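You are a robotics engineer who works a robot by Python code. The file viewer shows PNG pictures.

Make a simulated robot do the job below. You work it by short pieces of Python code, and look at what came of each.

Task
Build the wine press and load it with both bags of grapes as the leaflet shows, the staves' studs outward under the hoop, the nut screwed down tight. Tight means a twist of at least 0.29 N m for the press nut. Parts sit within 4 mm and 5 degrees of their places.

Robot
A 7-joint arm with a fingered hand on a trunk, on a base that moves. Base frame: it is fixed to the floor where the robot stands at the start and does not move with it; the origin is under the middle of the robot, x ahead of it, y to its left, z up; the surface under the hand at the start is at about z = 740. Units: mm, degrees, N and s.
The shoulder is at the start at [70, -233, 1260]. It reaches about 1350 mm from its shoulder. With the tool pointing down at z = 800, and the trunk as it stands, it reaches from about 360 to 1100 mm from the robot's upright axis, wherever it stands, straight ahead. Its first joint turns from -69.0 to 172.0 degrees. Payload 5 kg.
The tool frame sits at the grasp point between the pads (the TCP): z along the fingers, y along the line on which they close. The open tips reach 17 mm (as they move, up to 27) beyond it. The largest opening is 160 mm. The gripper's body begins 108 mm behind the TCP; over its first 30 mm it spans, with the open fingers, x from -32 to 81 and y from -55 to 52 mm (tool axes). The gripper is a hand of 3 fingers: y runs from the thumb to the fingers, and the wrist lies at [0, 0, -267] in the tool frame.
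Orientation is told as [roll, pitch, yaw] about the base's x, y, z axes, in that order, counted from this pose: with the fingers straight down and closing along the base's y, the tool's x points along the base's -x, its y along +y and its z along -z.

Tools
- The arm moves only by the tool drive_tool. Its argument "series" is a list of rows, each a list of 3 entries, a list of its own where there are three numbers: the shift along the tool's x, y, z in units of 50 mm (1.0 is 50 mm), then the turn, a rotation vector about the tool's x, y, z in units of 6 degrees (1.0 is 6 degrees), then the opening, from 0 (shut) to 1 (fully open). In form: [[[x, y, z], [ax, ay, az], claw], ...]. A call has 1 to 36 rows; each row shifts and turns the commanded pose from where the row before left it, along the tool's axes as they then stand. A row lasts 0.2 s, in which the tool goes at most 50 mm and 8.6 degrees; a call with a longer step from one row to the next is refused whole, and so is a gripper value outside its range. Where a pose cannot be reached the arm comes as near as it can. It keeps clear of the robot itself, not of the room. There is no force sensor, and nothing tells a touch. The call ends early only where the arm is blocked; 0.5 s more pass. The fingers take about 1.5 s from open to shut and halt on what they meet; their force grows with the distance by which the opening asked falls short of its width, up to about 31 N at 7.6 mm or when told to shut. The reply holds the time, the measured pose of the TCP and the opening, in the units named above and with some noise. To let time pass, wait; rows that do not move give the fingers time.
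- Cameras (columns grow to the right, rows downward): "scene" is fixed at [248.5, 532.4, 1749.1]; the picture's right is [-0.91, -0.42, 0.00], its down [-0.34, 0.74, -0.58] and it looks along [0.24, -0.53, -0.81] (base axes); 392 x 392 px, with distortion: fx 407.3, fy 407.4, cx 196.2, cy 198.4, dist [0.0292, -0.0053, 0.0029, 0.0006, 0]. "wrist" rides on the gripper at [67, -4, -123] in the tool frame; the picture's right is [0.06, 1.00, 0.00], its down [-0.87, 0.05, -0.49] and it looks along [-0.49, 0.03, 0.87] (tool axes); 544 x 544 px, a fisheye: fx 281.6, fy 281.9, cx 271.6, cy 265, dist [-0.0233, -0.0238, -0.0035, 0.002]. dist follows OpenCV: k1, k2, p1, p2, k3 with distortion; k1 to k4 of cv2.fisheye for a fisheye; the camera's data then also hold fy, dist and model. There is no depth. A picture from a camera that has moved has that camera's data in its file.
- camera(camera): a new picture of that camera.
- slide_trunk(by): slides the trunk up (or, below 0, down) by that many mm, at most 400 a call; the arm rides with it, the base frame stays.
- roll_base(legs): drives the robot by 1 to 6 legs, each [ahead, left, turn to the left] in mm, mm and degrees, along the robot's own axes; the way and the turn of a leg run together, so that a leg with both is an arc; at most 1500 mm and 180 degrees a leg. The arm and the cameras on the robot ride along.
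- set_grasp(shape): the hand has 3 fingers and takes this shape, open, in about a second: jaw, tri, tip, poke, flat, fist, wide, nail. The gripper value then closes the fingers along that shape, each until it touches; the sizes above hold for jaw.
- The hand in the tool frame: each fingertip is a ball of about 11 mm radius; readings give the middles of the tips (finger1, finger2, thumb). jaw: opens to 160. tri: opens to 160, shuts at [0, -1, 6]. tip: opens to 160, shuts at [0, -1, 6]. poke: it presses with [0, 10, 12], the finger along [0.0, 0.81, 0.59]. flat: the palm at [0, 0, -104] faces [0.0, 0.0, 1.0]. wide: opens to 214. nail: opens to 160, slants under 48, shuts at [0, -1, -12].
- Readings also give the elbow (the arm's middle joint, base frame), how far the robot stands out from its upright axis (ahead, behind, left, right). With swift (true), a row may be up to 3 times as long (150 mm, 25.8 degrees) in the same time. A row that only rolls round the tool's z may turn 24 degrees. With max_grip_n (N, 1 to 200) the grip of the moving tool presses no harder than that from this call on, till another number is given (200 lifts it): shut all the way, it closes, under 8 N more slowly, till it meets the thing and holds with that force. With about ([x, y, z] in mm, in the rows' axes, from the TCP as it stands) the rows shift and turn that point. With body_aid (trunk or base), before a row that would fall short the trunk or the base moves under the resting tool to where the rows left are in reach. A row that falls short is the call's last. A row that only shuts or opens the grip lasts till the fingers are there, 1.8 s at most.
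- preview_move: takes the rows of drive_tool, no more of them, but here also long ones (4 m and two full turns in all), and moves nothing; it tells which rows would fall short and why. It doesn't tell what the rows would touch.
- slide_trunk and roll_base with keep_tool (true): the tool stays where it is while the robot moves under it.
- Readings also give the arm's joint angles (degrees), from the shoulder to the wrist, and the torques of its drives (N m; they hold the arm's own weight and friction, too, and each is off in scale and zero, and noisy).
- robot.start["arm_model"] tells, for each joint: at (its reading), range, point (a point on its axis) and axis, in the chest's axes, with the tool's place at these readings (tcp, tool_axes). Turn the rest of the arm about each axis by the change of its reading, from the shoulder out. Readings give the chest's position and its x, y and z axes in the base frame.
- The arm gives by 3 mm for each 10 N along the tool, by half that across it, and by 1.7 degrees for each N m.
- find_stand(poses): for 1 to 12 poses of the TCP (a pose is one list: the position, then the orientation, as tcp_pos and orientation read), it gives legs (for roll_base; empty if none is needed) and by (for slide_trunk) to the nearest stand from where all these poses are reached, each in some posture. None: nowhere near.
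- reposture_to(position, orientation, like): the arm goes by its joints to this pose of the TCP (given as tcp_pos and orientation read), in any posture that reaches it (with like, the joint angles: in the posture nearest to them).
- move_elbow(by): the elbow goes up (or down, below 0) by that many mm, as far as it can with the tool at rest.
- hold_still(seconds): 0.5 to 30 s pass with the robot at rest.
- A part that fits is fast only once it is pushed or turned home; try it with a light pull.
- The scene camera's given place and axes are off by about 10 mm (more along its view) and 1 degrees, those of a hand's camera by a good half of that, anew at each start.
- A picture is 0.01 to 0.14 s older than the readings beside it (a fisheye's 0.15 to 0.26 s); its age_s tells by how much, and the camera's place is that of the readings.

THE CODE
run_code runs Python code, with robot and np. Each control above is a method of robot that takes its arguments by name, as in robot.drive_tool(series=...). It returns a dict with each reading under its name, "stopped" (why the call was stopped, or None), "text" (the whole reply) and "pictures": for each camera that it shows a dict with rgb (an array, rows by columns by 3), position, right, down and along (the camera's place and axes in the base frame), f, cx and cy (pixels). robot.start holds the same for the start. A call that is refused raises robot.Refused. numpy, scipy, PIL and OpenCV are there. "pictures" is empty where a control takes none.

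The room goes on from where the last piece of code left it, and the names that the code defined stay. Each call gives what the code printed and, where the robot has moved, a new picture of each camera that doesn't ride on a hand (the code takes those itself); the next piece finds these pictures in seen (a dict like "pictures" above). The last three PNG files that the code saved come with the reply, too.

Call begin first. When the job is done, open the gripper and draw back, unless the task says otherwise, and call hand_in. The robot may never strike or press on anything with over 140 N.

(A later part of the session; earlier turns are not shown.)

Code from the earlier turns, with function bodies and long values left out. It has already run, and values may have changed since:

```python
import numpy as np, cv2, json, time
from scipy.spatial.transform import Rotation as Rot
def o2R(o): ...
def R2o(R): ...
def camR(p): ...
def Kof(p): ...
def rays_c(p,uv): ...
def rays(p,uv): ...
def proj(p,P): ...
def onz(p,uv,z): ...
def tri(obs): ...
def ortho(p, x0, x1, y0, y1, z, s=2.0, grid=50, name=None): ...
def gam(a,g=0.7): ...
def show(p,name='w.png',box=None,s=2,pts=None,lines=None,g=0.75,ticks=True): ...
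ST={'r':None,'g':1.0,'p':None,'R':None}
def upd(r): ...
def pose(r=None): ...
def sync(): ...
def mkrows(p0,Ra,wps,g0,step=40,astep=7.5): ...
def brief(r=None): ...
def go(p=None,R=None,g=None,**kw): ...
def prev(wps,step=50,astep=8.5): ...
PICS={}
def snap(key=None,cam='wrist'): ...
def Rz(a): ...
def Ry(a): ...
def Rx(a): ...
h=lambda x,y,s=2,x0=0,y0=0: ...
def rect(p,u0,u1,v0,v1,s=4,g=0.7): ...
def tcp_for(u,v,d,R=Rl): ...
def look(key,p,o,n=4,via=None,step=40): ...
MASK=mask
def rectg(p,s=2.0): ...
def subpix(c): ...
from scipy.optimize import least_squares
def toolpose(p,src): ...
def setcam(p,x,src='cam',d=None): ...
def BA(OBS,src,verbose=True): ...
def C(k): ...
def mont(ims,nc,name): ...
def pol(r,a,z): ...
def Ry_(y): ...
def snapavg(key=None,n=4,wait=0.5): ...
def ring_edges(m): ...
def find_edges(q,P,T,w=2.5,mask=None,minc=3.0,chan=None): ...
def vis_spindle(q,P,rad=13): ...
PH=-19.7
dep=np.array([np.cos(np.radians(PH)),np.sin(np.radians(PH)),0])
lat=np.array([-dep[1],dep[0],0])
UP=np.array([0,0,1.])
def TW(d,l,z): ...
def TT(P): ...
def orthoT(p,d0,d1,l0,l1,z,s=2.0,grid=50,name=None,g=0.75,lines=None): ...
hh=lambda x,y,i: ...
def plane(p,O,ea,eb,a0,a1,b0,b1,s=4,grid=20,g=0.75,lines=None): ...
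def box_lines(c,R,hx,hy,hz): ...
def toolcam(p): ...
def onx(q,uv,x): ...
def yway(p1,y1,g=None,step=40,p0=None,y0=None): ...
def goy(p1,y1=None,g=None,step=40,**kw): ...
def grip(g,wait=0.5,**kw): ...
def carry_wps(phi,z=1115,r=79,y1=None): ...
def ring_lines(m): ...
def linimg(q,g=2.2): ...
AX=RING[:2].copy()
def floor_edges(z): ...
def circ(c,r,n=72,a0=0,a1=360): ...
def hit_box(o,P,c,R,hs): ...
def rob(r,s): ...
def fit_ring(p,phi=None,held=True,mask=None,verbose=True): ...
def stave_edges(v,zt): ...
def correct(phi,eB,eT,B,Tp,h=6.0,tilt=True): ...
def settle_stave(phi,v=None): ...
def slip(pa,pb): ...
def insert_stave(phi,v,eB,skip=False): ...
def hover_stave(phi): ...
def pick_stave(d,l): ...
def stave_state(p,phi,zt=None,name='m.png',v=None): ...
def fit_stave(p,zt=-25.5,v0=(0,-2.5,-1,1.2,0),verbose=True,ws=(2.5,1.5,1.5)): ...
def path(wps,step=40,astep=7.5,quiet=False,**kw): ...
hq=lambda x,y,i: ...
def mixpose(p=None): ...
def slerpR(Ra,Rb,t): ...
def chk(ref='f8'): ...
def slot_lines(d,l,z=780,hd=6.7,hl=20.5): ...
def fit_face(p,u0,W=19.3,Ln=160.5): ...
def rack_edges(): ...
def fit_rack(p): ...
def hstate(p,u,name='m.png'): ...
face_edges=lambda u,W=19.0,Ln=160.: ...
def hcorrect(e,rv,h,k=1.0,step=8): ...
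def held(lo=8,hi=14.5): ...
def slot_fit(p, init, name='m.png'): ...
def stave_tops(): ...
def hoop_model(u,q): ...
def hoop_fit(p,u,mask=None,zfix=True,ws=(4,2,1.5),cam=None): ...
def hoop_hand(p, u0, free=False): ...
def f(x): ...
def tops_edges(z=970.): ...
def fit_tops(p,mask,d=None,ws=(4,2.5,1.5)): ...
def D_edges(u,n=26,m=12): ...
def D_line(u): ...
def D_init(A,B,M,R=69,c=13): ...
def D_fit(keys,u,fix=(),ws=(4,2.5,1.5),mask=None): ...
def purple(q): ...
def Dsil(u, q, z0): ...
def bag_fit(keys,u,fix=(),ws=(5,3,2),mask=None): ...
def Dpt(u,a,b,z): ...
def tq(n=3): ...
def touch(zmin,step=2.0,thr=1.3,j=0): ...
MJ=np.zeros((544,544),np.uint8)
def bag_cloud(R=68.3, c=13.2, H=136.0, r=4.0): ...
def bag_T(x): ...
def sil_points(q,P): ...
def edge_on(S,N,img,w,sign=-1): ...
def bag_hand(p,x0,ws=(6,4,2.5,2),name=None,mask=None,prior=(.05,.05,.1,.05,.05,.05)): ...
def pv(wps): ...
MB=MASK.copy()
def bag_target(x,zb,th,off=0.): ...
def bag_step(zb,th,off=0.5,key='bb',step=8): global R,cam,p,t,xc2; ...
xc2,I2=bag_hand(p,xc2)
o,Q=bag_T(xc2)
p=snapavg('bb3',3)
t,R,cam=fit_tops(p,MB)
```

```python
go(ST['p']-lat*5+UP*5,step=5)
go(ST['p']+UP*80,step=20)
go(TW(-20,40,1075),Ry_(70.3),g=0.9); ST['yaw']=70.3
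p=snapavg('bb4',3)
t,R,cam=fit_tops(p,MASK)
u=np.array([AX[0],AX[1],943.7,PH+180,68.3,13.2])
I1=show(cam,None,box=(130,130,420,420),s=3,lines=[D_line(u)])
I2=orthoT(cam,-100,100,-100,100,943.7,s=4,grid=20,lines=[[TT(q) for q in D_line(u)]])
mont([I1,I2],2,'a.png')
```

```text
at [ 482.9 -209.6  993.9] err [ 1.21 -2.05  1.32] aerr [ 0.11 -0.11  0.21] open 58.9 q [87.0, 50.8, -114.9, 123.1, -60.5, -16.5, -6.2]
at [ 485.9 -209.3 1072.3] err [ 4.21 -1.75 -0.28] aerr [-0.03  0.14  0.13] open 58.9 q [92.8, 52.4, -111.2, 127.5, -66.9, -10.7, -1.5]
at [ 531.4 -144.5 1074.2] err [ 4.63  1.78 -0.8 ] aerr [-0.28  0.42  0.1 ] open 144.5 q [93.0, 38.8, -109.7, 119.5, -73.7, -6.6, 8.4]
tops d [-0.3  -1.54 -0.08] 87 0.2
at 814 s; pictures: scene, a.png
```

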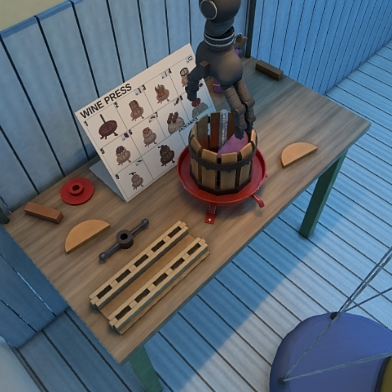

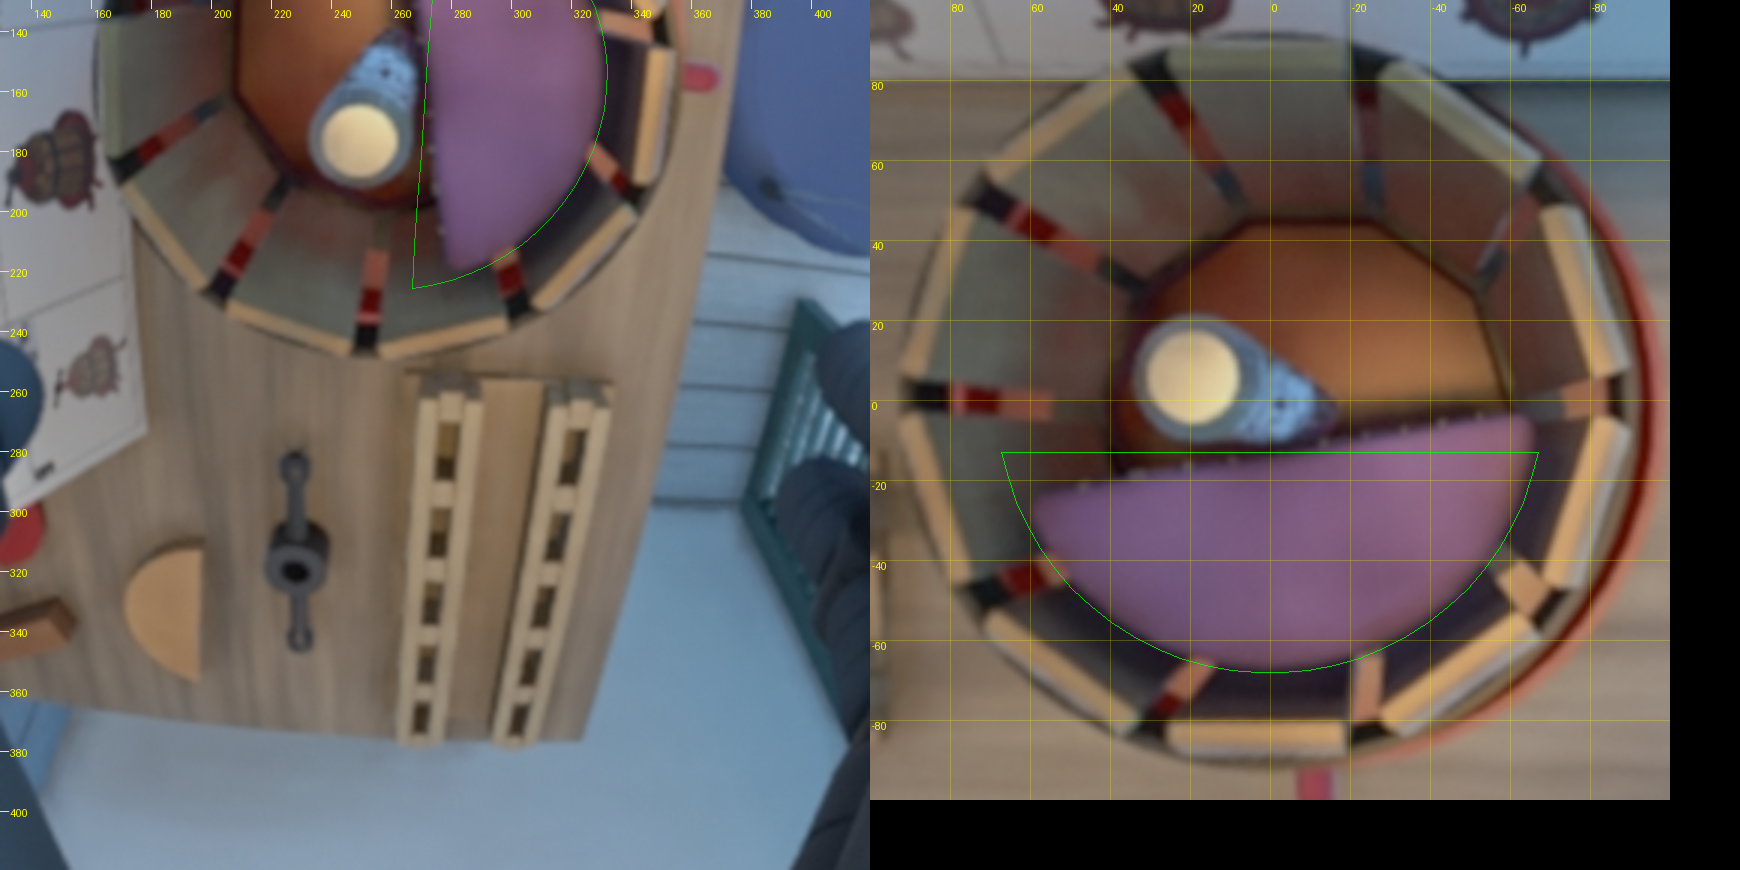

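```python
def topview(key,d,l,z=1085,yaw=70.3,g=0.9):
    goy(TW(d,l,z),yaw,g=g,quiet=True); p=snapavg(key,3); t,R,cam=fit_tops(p,MASK); PICS[key+'_c']=cam; return cam
PICS['bb4_c']=cam
c2=topview('bb5',-40,-30,1075)
c3=topview('bb6',10,10,1075)
def Dcams(cams,u,fix=(),ws=(4,2.5,1.5),chanf=None,mask=None,thr=5,selfn=None):
    u=u.copy(); u0=u.copy(); pw=np.array([.01,.01,.05,.01,.05,.05]); pw[list(fix)]=30
    for w in ws:
        EO=[]
        for q in cams:
            P,T=D_edges(u); e,n,ok,g=find_edges(q,P,T,w,MASK if mask is None else mask,thr,chan=(chanf or linimg)(q)); ok&=vis_spindle(q,P)&vis_rim(q,P)
            if selfn is not None: ok&=selfn(q,P)
            EO.append((e,n,ok))
        def f(x):
            P=D_edges(x)[0]
            return np.r_[np.concatenate([rob(np.sum((proj(q,P)-E[0])*E[1],1)[E[2]],.5) for q,E in zip(cams,EO)]),(x-u0)*pw]
        s=least_squares(f,u); u=s.x
    print('D',TT(u[:3]).round(2),'th',round((u[3]-PH+90)%180-90,2),'R,c',u[4:].round(2),'med',np.median(np.abs(s.fun)).round(2),[int(e[2].sum()) for e in EO]); return u
def vis_rim(q,P):
    c=np.array(q['position']); k=(971-P[:,2])/(c[2]-P[:,2]); X=P+(c-P)*k[:,None]
    return (np.hypot(X[:,0]-AX[0],X[:,1]-AX[1])<71.5)|(P[:,2]>971)
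u=np.array([AX[0],AX[1],939.7,PH+180+9.5,68.3,13.2])
cams=[PICS['bb4_c'],c2,c3]
u1=Dcams(cams,u,chanf=purple,fix=(4,5))
u2=Dcams(cams,u1,chanf=purple)
mont([orthoT(c,-100,30,-100,100,u2[2],s=3.2,grid=20,lines=[[TT(q) for q in D_line(u2)]]) for c in cams],2,'a.png')
```

```text
tops d [ 1.19 -0.02  1.51] 89 0.21
tops d [-0.52 -1.18  1.76] 90 0.2
D [  0.44   0.15 943.71] th 10.29 R,c [68.3 13.2] med 0.26 [36, 30, 32]
D [ -0.45   0.04 943.58] th 10.13 R,c [67.65 12.13] med 0.26 [35, 31, 32]
at 818 s; pictures: scene, a.png
```

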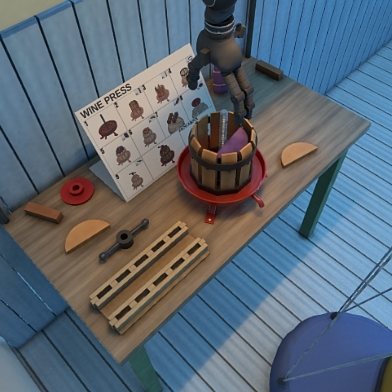

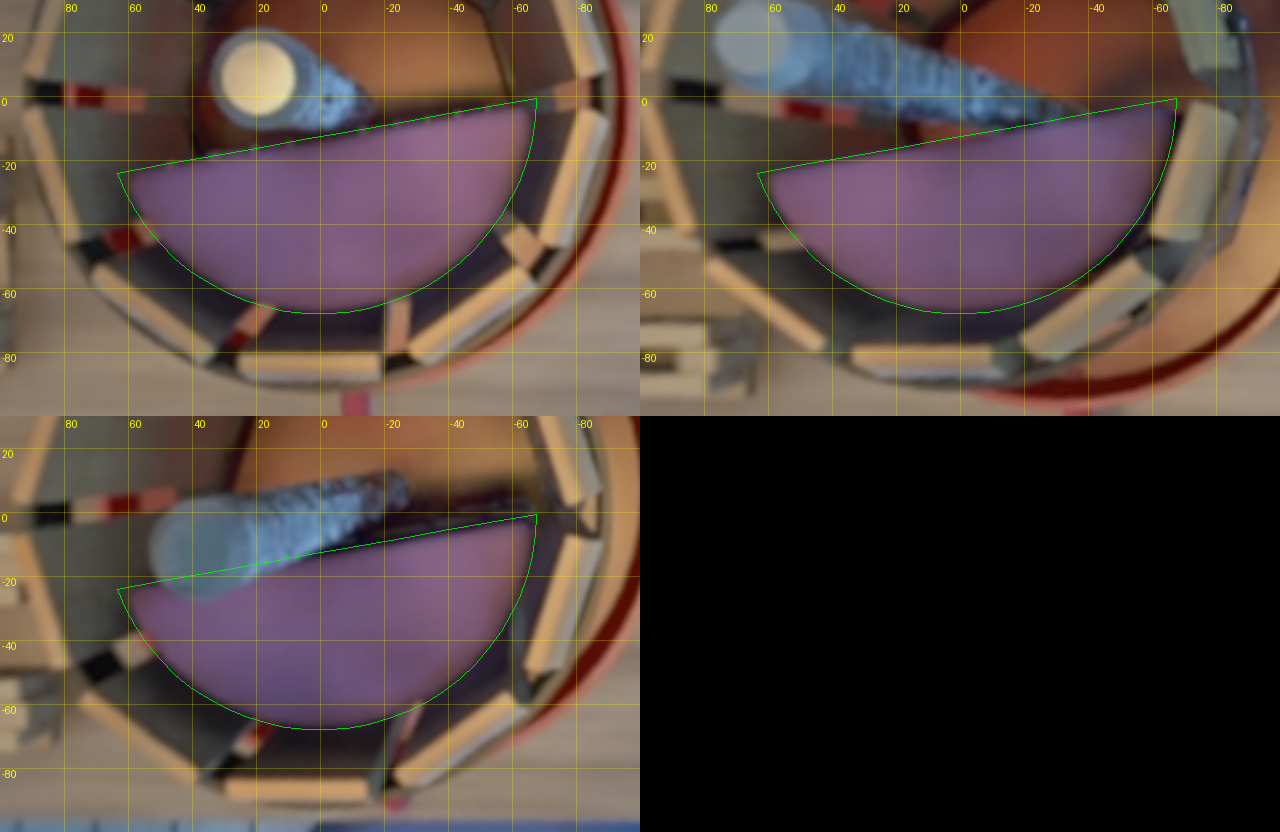

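```python
def Dframe(th,a,b,z): return np.array([AX[0],AX[1],z])+Rz(th)@[a,b,0]
th=PH+180+10.2
# tool x = bag's +a  (yaw = th-180), tool y = -b
Ph=Dframe(th,34,8,1075); yw=th-180
print(pv([(Ph,Ry_(yw),38/160),(Dframe(th,34,8,955),Ry_(yw),38/160)]))
print(Ry_(yw), Rz(th))
goy(Ph,yw,g=38/160)
goy(Dframe(th,34,8,1000),yw,step=20)
p=snapavg('rb0',3); t,R,cam=fit_tops(p,MJ); print(t-ST['p'],TT(t))
for q in ST['r']['fingertips']: print(Rz(-th)@(t+R@np.array(q)-[AX[0],AX[1],0]))
show(cam,'a.png',box=(90,60,450,420),s=2.4,pts=tops_edges()[0],lines=[D_line(u1)])
```

```text
every row is in reach
[[-0.99  0.17  0.  ]
 [ 0.17  0.99  0.  ]
 [ 0.    0.   -1.  ]] [[-0.99 -0.17  0.  ]
 [ 0.17 -0.99  0.  ]
 [ 0.    0.    1.  ]]
at [ 500.4 -192.7 1075.8] err [3.13 0.26 0.8 ] aerr [0.11 0.08 0.2 ] open 39.0 q [94.1, 44.8, -111.6, 124.1, -73.0, -8.1, 86.5]
at [ 499.8 -194.3  998.9] err [ 2.53 -1.34 -1.1 ] aerr [0.13 0.18 0.2 ] open 39.0 q [87.5, 43.9, -113.1, 119.9, -69.3, -13.8, 82.8]
tops d [ 0.52 -0.63  1.06] 40 0.28
[ 2.75 -3.1   2.89] [ -28.41  -15.89 1002.89]
[ 45.88 -18.44 996.6 ]
[ 15.78 -18.04 996.66]
[ 30.38  41.21 999.21]
at 823 s; pictures: scene, a.png
```

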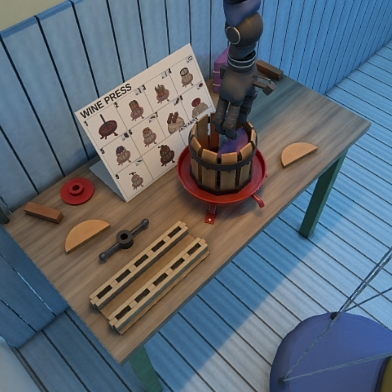

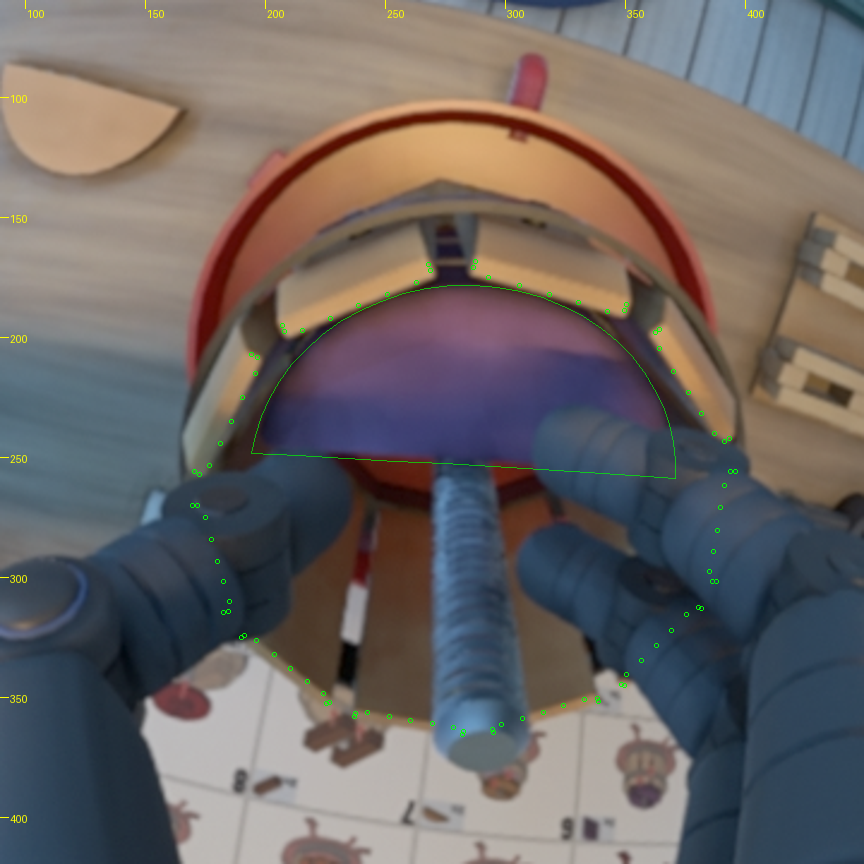

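```python
Rt=Rot.from_rotvec(Rz(th)@[-1.5,0,0],degrees=True).as_matrix()@ST['R']
go(ST['p']+Rz(th)@[3.5,-4,0],Rt)
go(ST['p']-UP*34,step=10)
p=snapavg('rb1',2); t,R,cam=fit_tops(p,MJ); print(t-ST['p'],TT(t))
for q in ST['r']['fingertips']: print(Rz(-th)@(t+R@np.array(q)-[AX[0],AX[1],0]))
t0=tq(3); print(t0)
for i in range(4):
    go(ST['p']-UP*2,quiet=True); dt=tq(2)-t0; print(ST['p'][2].round(1),dt.round(2),ST['r']['opening'],ST['r']['fingertips'])
    if dt[0]<-4.5: break
p=snapavg('rb2',2); t,R,cam=fit_tops(p,MJ); print(t-ST['p'],TT(t))
show(cam,'a.png',box=(90,60,450,420),s=2.4,pts=tops_edges()[0],lines=[D_line(u1)])
```

```text
at [ 497.1 -191.4  999.9] err [ 2.63 -2.96 -0.1 ] aerr [-0.35  0.36  0.3 ] open 39.0 q [87.1, 44.5, -112.7, 120.3, -68.4, -13.8, 82.3]
at [ 495.7 -189.7  965.3] err [ 1.23 -1.26 -0.7 ] aerr [-0.08  0.12  0.1 ] open 39.0 q [84.1, 44.1, -113.1, 118.3, -66.2, -16.4, 80.4]
tops d [ 1.74 -0.3  -3.01] 23 0.24
[ 3.21 -1.7  -0.61] [-32.61 -11.1  965.39]
[ 49.08 -24.09 959.86]
[ 18.98 -23.61 959.91]
[ 33.75  35.65 960.91]
[28.77  1.3  20.3   5.79 -0.06  0.52 -0.48]
964.0 [ 0.12  0.13 -0.09 -0.17  0.02  0.02 -0.01] 39.0 [[15.0, 29.1, 6.3], [-15.1, 28.6, 6.2], [-0.3, -30.6, 3.7]]
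962.0 [ 0.16  0.25 -0.11  0.03 -0.02 -0.02 -0.02] 39.0 [[15.0, 29.1, 6.3], [-15.1, 28.6, 6.2], [-0.3, -30.6, 3.7]]
960.0 [ 0.02  0.37  0.04 -0.09  0.05  0.01 -0.03] 39.0 [[15.0, 29.1, 6.3], [-15.1, 28.6, 6.2], [-0.3, -30.6, 3.7]]
958.0 [-0.79 -0.13 -1.67 -0.35 -0.06 -0.01 -0.  ] 38.3 [[15.0, 29.1, 6.3], [-15.1, 28.6, 6.2], [0.8, -29.6, 4.9]]
tops d [ 0.82 -0.15 -1.1 ] 23 0.19
[ 4.39 -2.61  0.61] [-31.18 -11.56 958.61]
at 835 s; pictures: scene, a.png
```

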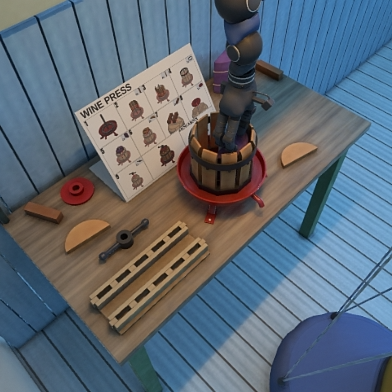

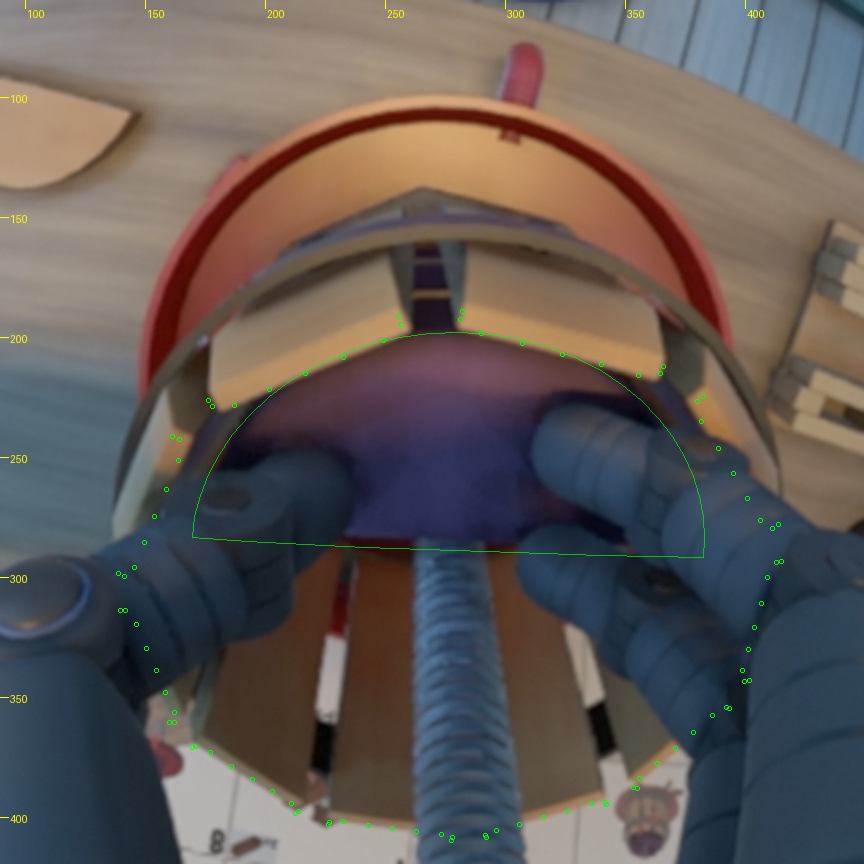

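```python
for i in range(4):
    go(ST['p']-UP*1.5,quiet=True); dt=tq(2)-t0; print(ST['p'][2].round(1),dt.round(2),ST['r']['opening'],ST['r']['fingertips'])
    if dt[0]<-4.5 or dt[2]<-5: break
p=snapavg('rb2',2); t,R,cam=fit_tops(p,MJ); print(t-ST['p'],TT(t))
show(cam,'a.png',box=(90,60,450,420),s=2.4,pts=tops_edges()[0],lines=[D_line(u1)])
```

```text
956.5 [-2.38  0.29 -3.95 -1.65 -0.04 -0.35 -0.07] 38.1 [[15.0, 29.1, 6.3], [-15.1, 28.6, 6.2], [0.0, -31.2, 4.8]]
955.0 [-3.21  0.22 -5.75 -1.3   0.04 -0.12 -0.  ] 38.8 [[15.0, 29.1, 6.3], [-15.1, 28.6, 6.2], [0.0, -31.2, 4.8]]
tops d [ 1.27 -0.66 -0.15] 24 0.16
[ 4.64 -2.08  3.42] [-31.12 -10.97 958.42]
at 838 s; pictures: scene, a.png
```

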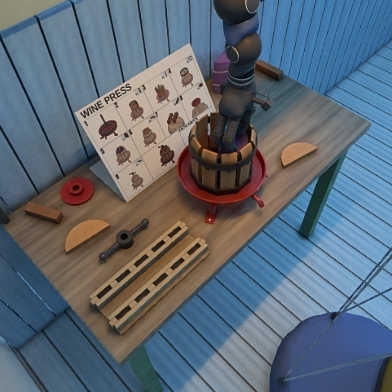

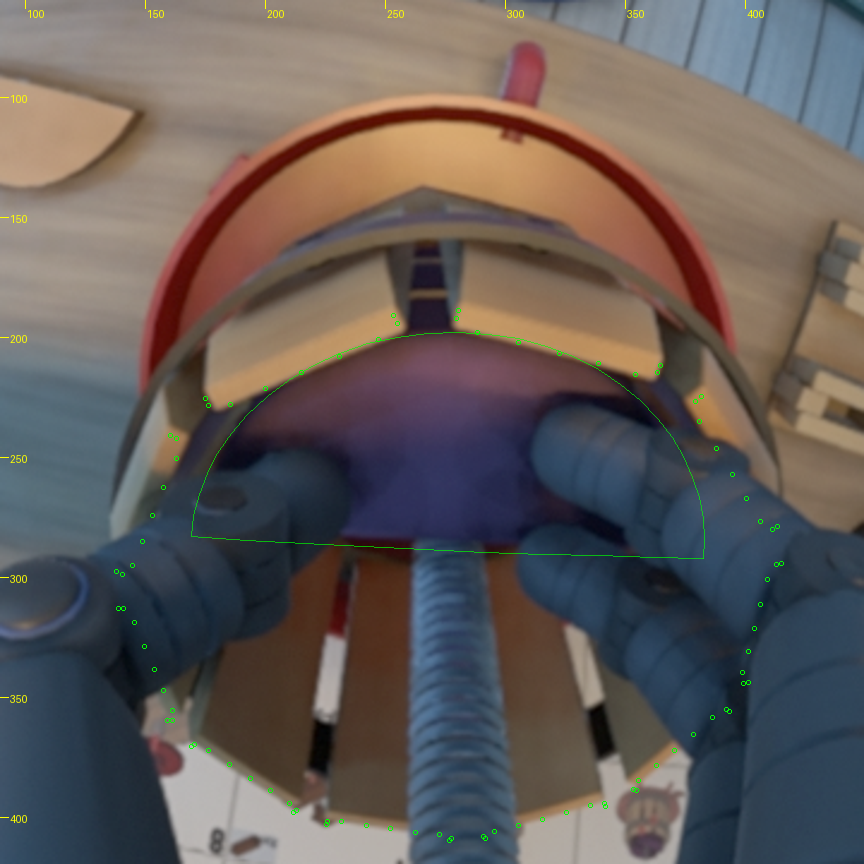

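```python
def turn_about(Cc,ang,n=None,dz=0,shift=np.zeros(3)):
    n=n or max(2,int(abs(ang)/1.5)); P0=ST['p'].copy(); R0=ST['R'].copy(); Cc=np.array([Cc[0],Cc[1],0]); w=[]
    for k in range(1,n+1):
        Q=Rz(ang*k/n); w.append((Cc+Q@(P0-Cc)+(UP*dz+shift)*k/n,Q@R0,ST['g'],50))
    r=path(w); ST['yaw']+=ang; return r
Cc=np.array(AX[:2])-(t-ST['p'])[:2]
turn_about(Cc,-10.5)
print((tq(2)-t0).round(2),ST['r']['fingertips'])
p=snapavg('rb3',2); t,R,cam=fit_tops(p,MJ); print(t-ST['p'],TT(t))
un=np.array([AX[0],AX[1],941,PH+180,68.3,13.2])
show(cam,'a.png',box=(90,60,450,420),s=2.4,pts=tops_edges()[0],lines=[D_line(un)])
```

```text
at [ 500.6 -184.9  960.1] err [ 5.54 -2.48  5.1 ] aerr [-1.26  0.35  0.5 ] open 39.0 q [82.8, 42.9, -112.0, 117.2, -67.9, -17.2, 91.1]
[-3.18 -0.64 -3.72 -0.33  1.27  0.13  0.01] [[14.6, 26.0, 5.5], [-14.8, 25.0, 5.0], [-0.3, -27.6, 3.1]]
tops d [ 2.1  -0.85 -1.46] 22 0.3
[ 5.33 -1.75  2.13] [-32.07  -4.58 957.13]
at 841 s; pictures: scene, a.png
```

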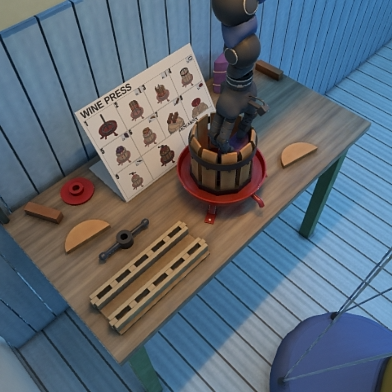

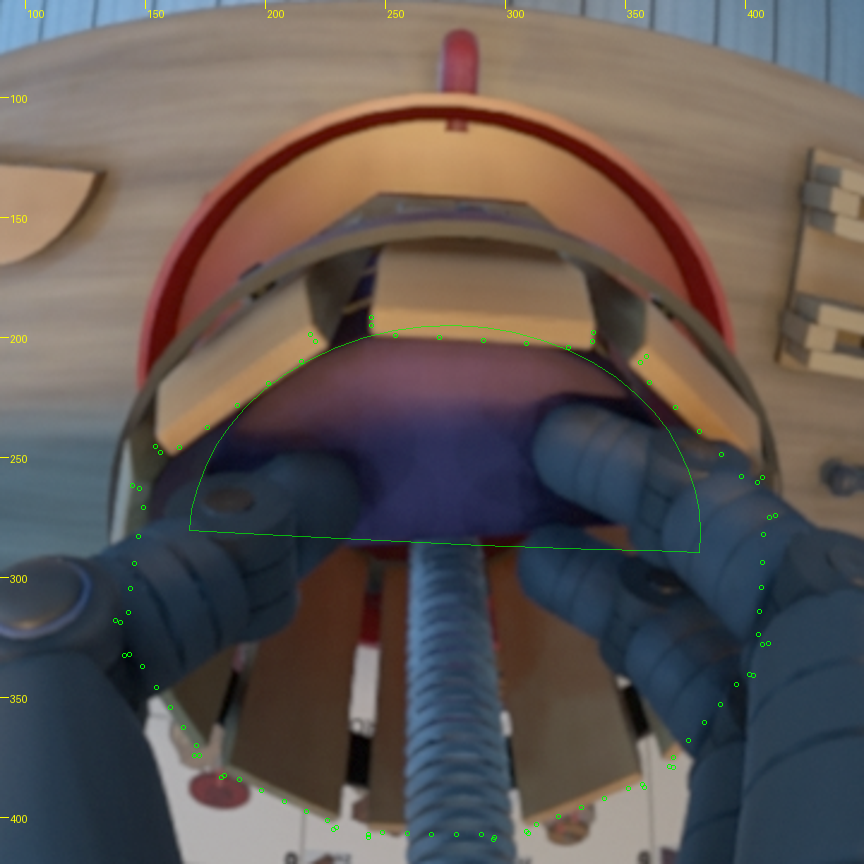

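```python
go(ST['p']+UP*10,step=4)
go(ST['p']+UP*110,step=25)
c1=topview('bb4',-30,0,1075,yaw=-19.7)
c2=topview('bb5',0,0,1075,yaw=-19.7)
u1=Dcams([c1,c2],u1,chanf=purple,fix=(4,5),ws=(8,5,3,2))
mont([orthoT(c,-100,30,-100,100,u1[2],s=3.2,grid=20,lines=[[TT(q) for q in D_line(u1)]]) for c in (c1,c2)],2,'a.png')
```

```text
at [ 497.  -184.4  966.2] err [ 1.94 -1.98  1.2 ] aerr [-0.25  0.2   0.3 ] open 38.7 q [83.3, 43.6, -112.1, 118.1, -67.1, -16.8, 91.1]
at [ 497.5 -182.9 1076.3] err [ 2.44 -0.48  1.3 ] aerr [-0.25  0.2   0.3 ] open 38.5 q [95.1, 44.7, -111.7, 125.2, -71.9, -7.6, 97.8]
tops d [ 0.27 -0.68  1.46] 87 0.22
tops d [0.81 0.69 1.17] 87 0.22
D [  0.02  -0.39 941.86] th 7.69 R,c [68.3 13.2] med 0.38 [32, 36]
at 847 s; pictures: scene, a.png
```

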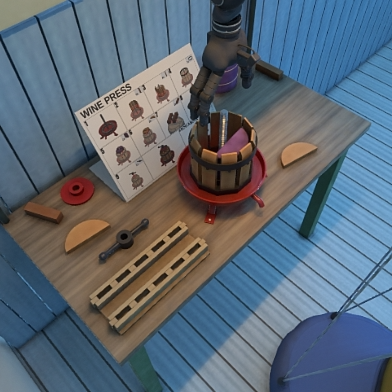

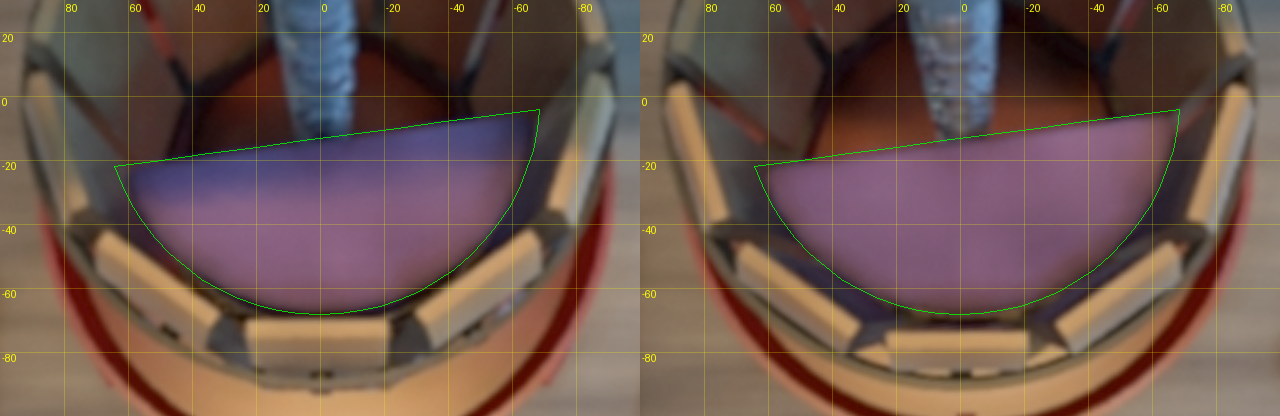

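```python
goy(TW(-70,-45,1075),70.3,g=140/160)
print(ST['r']['fingertips'])
goy(TW(-68,-45,1000),70.3,step=20)
p=snapavg('rb0',2); t,R,cam=fit_tops(p,MASK); print(t-ST['p'],TT(t))
for q in ST['r']['fingertips']: print(TT(t+R@np.array(q)))
show(cam,'a.png',s=1.8,pts=tops_edges()[0],lines=[D_line(u1)])
```

```text
at [ 452.9 -210.8 1075.6] err [ 1.85 -1.35  0.6 ] aerr [-0.22 -0.03  0.2 ] open 139.8 q [99.6, 46.7, -117.2, 130.9, -70.8, -8.2, 10.4]
[[15.3, 80.8, 5.2], [-15.5, 80.5, 7.0], [0.4, -82.3, 4.7]]
at [ 455.4 -211.4 1000.4] err [ 2.47 -1.28  0.4 ] aerr [-0.32  0.01  0.1 ] open 139.8 q [92.3, 45.8, -118.7, 126.6, -67.3, -14.6, 6.6]
tops d [1.01 0.51 1.63] 61 0.2
[ 4.05 -1.55  1.14] [ -63.66  -45.1  1001.14]
[-143.03  -60.94  995.08]
[-144.17  -29.75  993.92]
[ 18.64 -45.4  996.59]
at 852 s; pictures: scene, a.png
```

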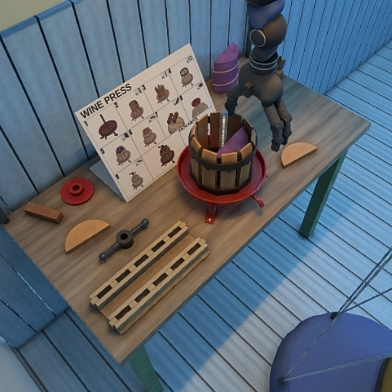

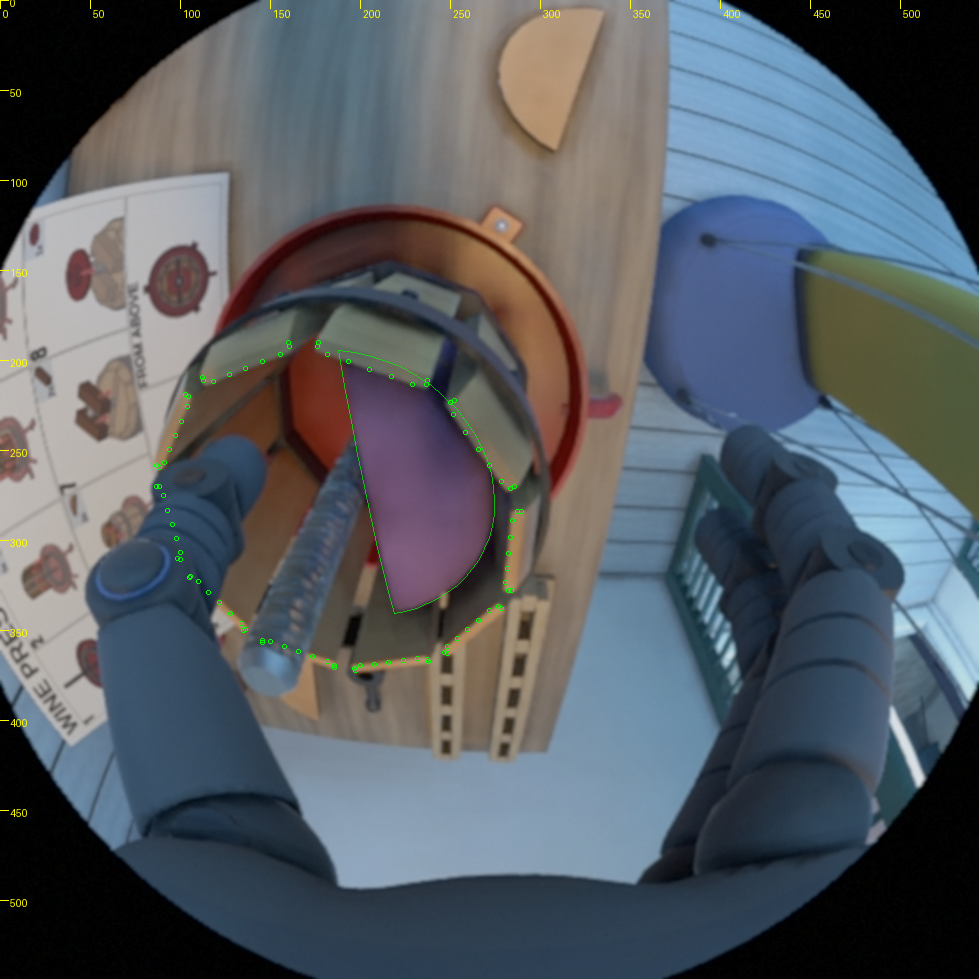

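```python
go(ST['p']-dep*8+lat*1.5)
go(ST['p']-UP*70,step=15)
p=snapavg('rb1',2); t,R,cam=fit_tops(p,MASK); print(t-ST['p'],TT(t)); print('thumb',TT(t+R@np.array(ST['r']['fingertips'][2])))
t0=tq(2)
I1=show(cam,None,box=(30,130,360,460),s=2.4,pts=tops_edges()[0],lines=[D_line(u1)])
for i in range(3):
    go(ST['p']-dep*4,quiet=True,step=2); print((tq(2)-t0).round(2),ST['r']['fingertips'][2])
p=snapavg('rb2',2); t,R,cam=fit_tops(p,MASK); print(t-ST['p'],TT(t)); print('thumb',TT(t+R@np.array(ST['r']['fingertips'][2])))
I2=show(cam,None,box=(30,130,360,460),s=2.4,pts=tops_edges()[0],lines=[D_line(u1),D_line(un)])
mont([I1,I2],2,'a.png')
```

```text
at [ 448.8 -207.7 1000.4] err [ 2.9  -1.69  0.4 ] aerr [-0.32  0.01  0.1 ] open 139.8 q [92.1, 45.5, -118.7, 127.3, -67.4, -15.1, 7.7]
at [ 448.3 -205.8  931. ] err [2.4  0.21 1.  ] aerr [-0.32  0.01  0.1 ] open 139.8 q [85.7, 44.5, -119.6, 122.4, -63.6, -19.8, 3.3]
tops d [ 1.98 -1.26  1.72] 62 0.24
[ 4.92 -3.51  3.  ] [-70.18 -45.14 933.  ]
thumb [ 12.12 -45.39 928.43]
[-0.04  0.54 -0.24  0.21 -0.09  0.02 -0.01] [0.4, -82.3, 4.7]
[-0.38  0.5  -0.29  0.23 -0.04  0.02 -0.01] [0.4, -82.3, 4.7]
[-0.63 -0.43  0.11  0.83  0.44  0.19 -0.02] [0.3, -82.9, 4.9]
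tops d [ 0.81 -1.13  2.51] 61 0.33
[ 4.95 -2.96  2.5 ] [-82.34 -44.62 932.5 ]
thumb [  0.57 -45.01 927.77]
at 863 s; pictures: scene, a.png
```

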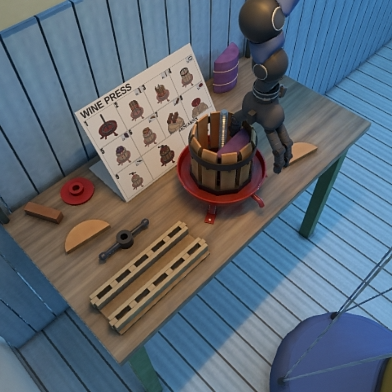

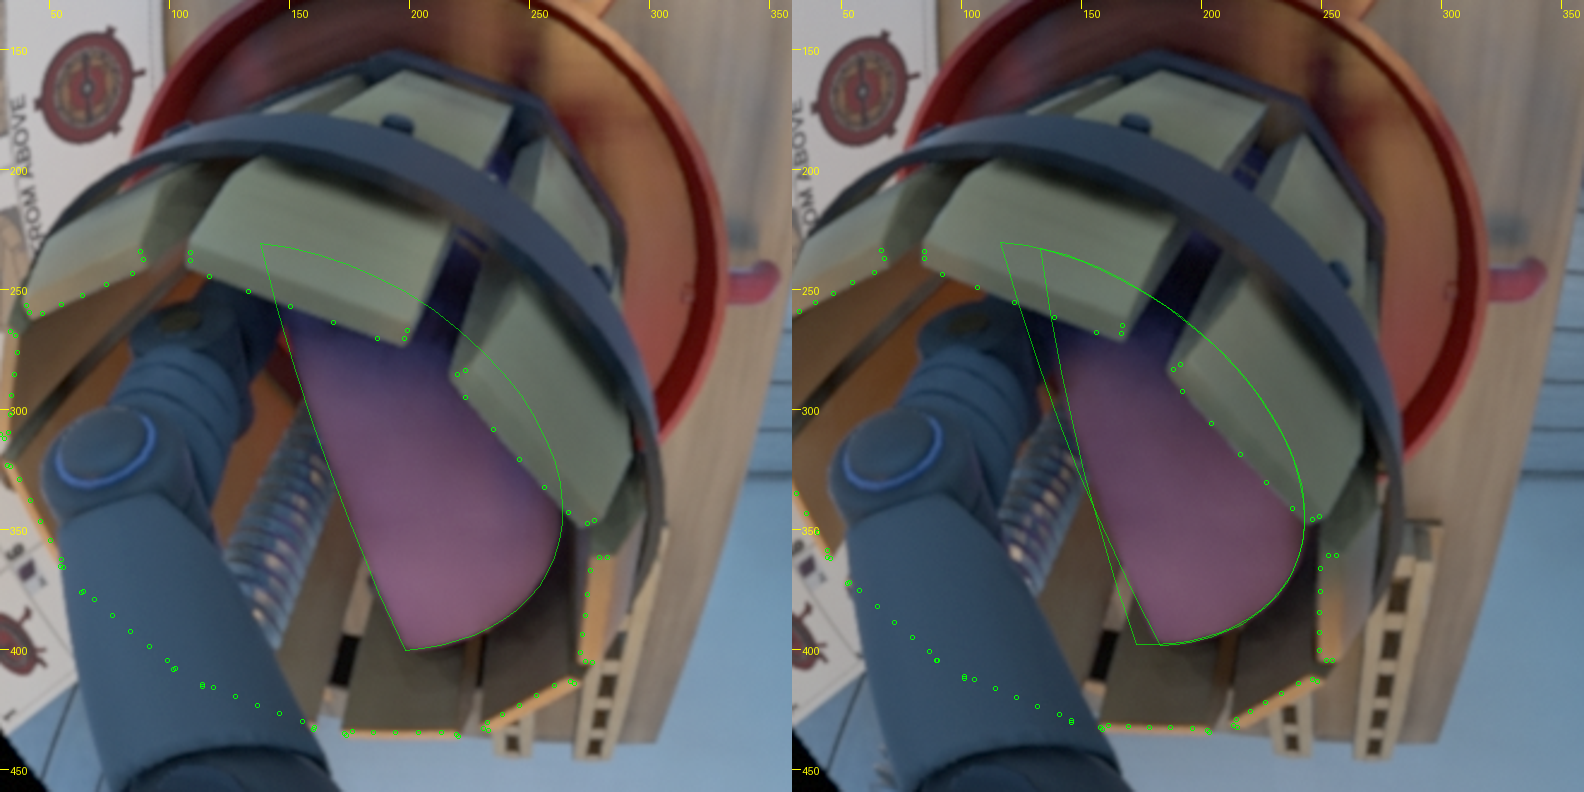

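```python
MT=MASK.copy()
cv2.fillPoly(MT,[np.array([(20,290),(70,240),(135,240),(137,300),(125,340),(175,460),(100,520),(20,450)])],0)
uu=u1.copy()
def meas():
    global t,R,cam,uu,p
    p=snapavg('rb2',2); t,R,cam=fit_tops(p,MT); print('thumb',TT(t+R@np.array(ST['r']['fingertips'][2])),(np.array(ST['r']['joint torques'])-t0).round(2))
    uu=Dcams([cam],uu,chanf=purple,fix=(2,4,5),ws=(5,3,2),mask=MT)
meas()
for i in range(3):
    go(ST['p']-dep*2,quiet=True,step=2); meas()
    if uu[3]-PH-180<1.5: break
show(cam,'a.png',box=(30,130,360,460),s=2.4,pts=tops_edges()[0],lines=[D_line(uu),D_line(un)])
```

```text
tops d [ 0.8  -1.1   2.52] 49 0.31
thumb [  0.55 -45.03 927.73] [-0.65 -0.42  0.1   0.67  0.4   0.19 -0.05]
D [ -1.62  -0.53 941.86] th 4.79 R,c [68.3 13.2] med 0.17 [18]
tops d [ 1.41 -0.81  2.74] 49 0.31
thumb [ -0.78 -44.94 928.06] [-1.2  -0.67 -0.97  1.24  0.34  0.3  -0.06]
D [ -2.19  -0.93 941.86] th 5.2 R,c [68.3 13.2] med 0.2 [18]
tops d [ 1.49 -1.26  2.46] 46 0.37
thumb [ -2.8  -44.72 928.52] [-1.67 -0.07 -1.98  1.44  0.01  0.43  0.02]
D [ -4.01   0.5  941.86] th 5.32 R,c [68.3 13.2] med 0.18 [17]
tops d [ 1.67 -0.45  2.39] 41 0.28
thumb [ -5.   -43.92 928.39] [-1.63  0.16 -1.91  1.54 -0.01  0.45  0.03]
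D [ -6.43   1.8  941.86] th 5.91 R,c [68.3 13.2] med 0.09 [16]
at 866 s; pictures: scene, a.png
```

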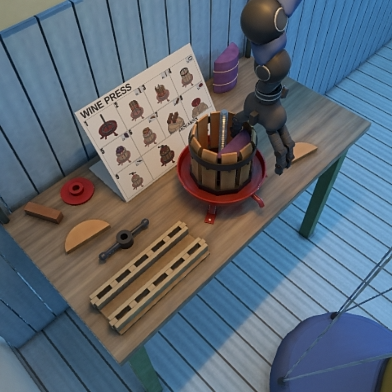

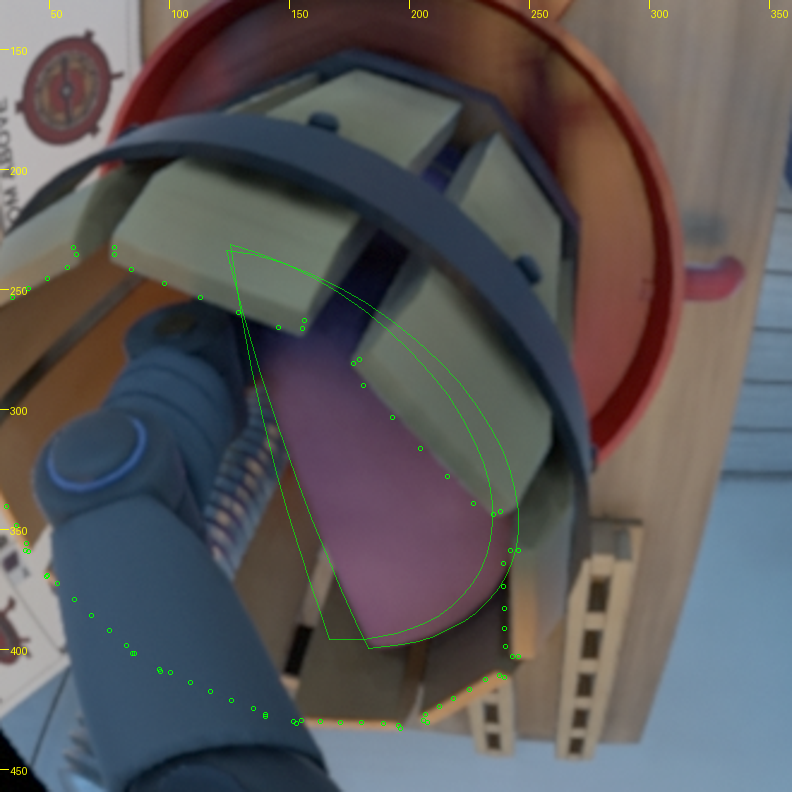

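```python
for i in range(4):
    go(ST['p']-dep*2,quiet=True,step=2); meas()
    dt=np.array(ST['r']['joint torques'])-t0
    if uu[3]-PH-180<1.0 or abs(dt[3])>5: break
show(cam,'a.png',box=(30,130,360,460),s=2.4,pts=tops_edges()[0],lines=[D_line(uu),D_line(un)])
```

```text
tops d [-1.68 -0.78 -0.03] 26 0.18
thumb [ -9.99 -45.27 926.25] [-2.58 -0.37 -2.49  1.56  0.24  0.72 -0.03]
D [ -6.57   0.7  941.86] th 1.48 R,c [68.3 13.2] med 0.09 [13]
tops d [ 2.21 -1.75  1.02] 38 0.32
thumb [ -7.52 -44.87 929.08] [-2.7  -0.58 -3.35  2.2   0.2   0.9  -0.02]
D [ -7.43   2.67 941.86] th 5.78 R,c [68.3 13.2] med 0.13 [16]
tops d [ 0.24 -0.41  0.69] 19 0.13
thumb [-10.26 -45.32 927.16] [-3.8  -1.17 -3.9   2.8   0.48  1.18 -0.02]
D [-10.85  -1.5  941.86] th 6.0 R,c [68.3 13.2] med 0.1 [14]
tops d [ 0.79 -1.39  0.83] 26 0.33
thumb [-11.07 -45.54 928.64] [-4.88 -0.78 -4.55  3.69  0.82  1.72 -0.08]
D [-11.85  -1.51 941.86] th 5.75 R,c [68.3 13.2] med 0.01 [13]
at 871 s; pictures: scene, a.png
```

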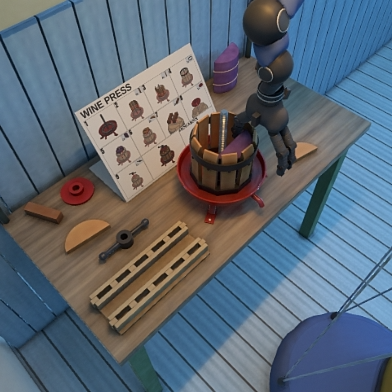

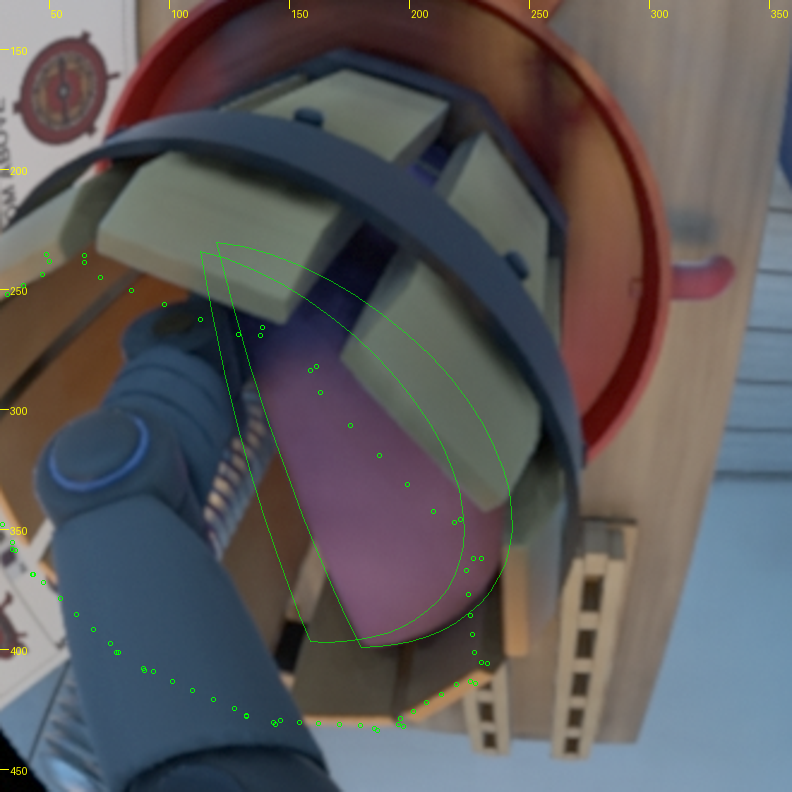

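```python
go(ST['p']+dep*26,step=3)
p=snapavg('rb2',2); t,R,cam=fit_tops(p,MT)
I0=show(cam,None,box=(30,130,360,460),s=2.0,pts=tops_edges()[0],lines=[D_line(un)])
go(ST['p']+UP*145,step=25)
c1=topview('bb4',-30,0,1075,yaw=-19.7)
c2=topview('bb5',0,0,1075,yaw=-19.7)
u1=Dcams([c1,c2],u1,chanf=purple,fix=(4,5),ws=(8,5,3,2))
mont([I0,show(c2,None,box=(150,70,400,320),s=2.6,pts=tops_edges()[0])]+[orthoT(c,-100,30,-100,100,u1[2],s=3.2,grid=20,lines=[[TT(q) for q in D_line(u1)]]) for c in (c1,c2)],2,'a.png')
```

```text
at [ 449.5 -207.3  930.2] err [ 3.6  -1.29  0.2 ] aerr [-0.28  0.1   0.1 ] open 139.1 q [85.1, 44.7, -118.9, 122.3, -64.0, -19.9, 3.1]
tops d [ 0.87 -0.56 -0.32] 21 0.17
at [ 450.3 -207.5 1077.7] err [ 4.4  -1.49  2.7 ] aerr [-0.22 -0.03  0.1 ] open 139.1 q [95.1, 47.6, -112.5, 130.9, -73.9, -9.8, 10.5]
tops d [ 0.97 -0.27  0.61] 64 0.28
tops d [ 1.   -0.57  0.17] 71 0.3
D [ -1.17  -2.04 942.53] th 4.83 R,c [68.3 13.2] med 0.36 [28, 37]
at 880 s; pictures: scene, a.png
```

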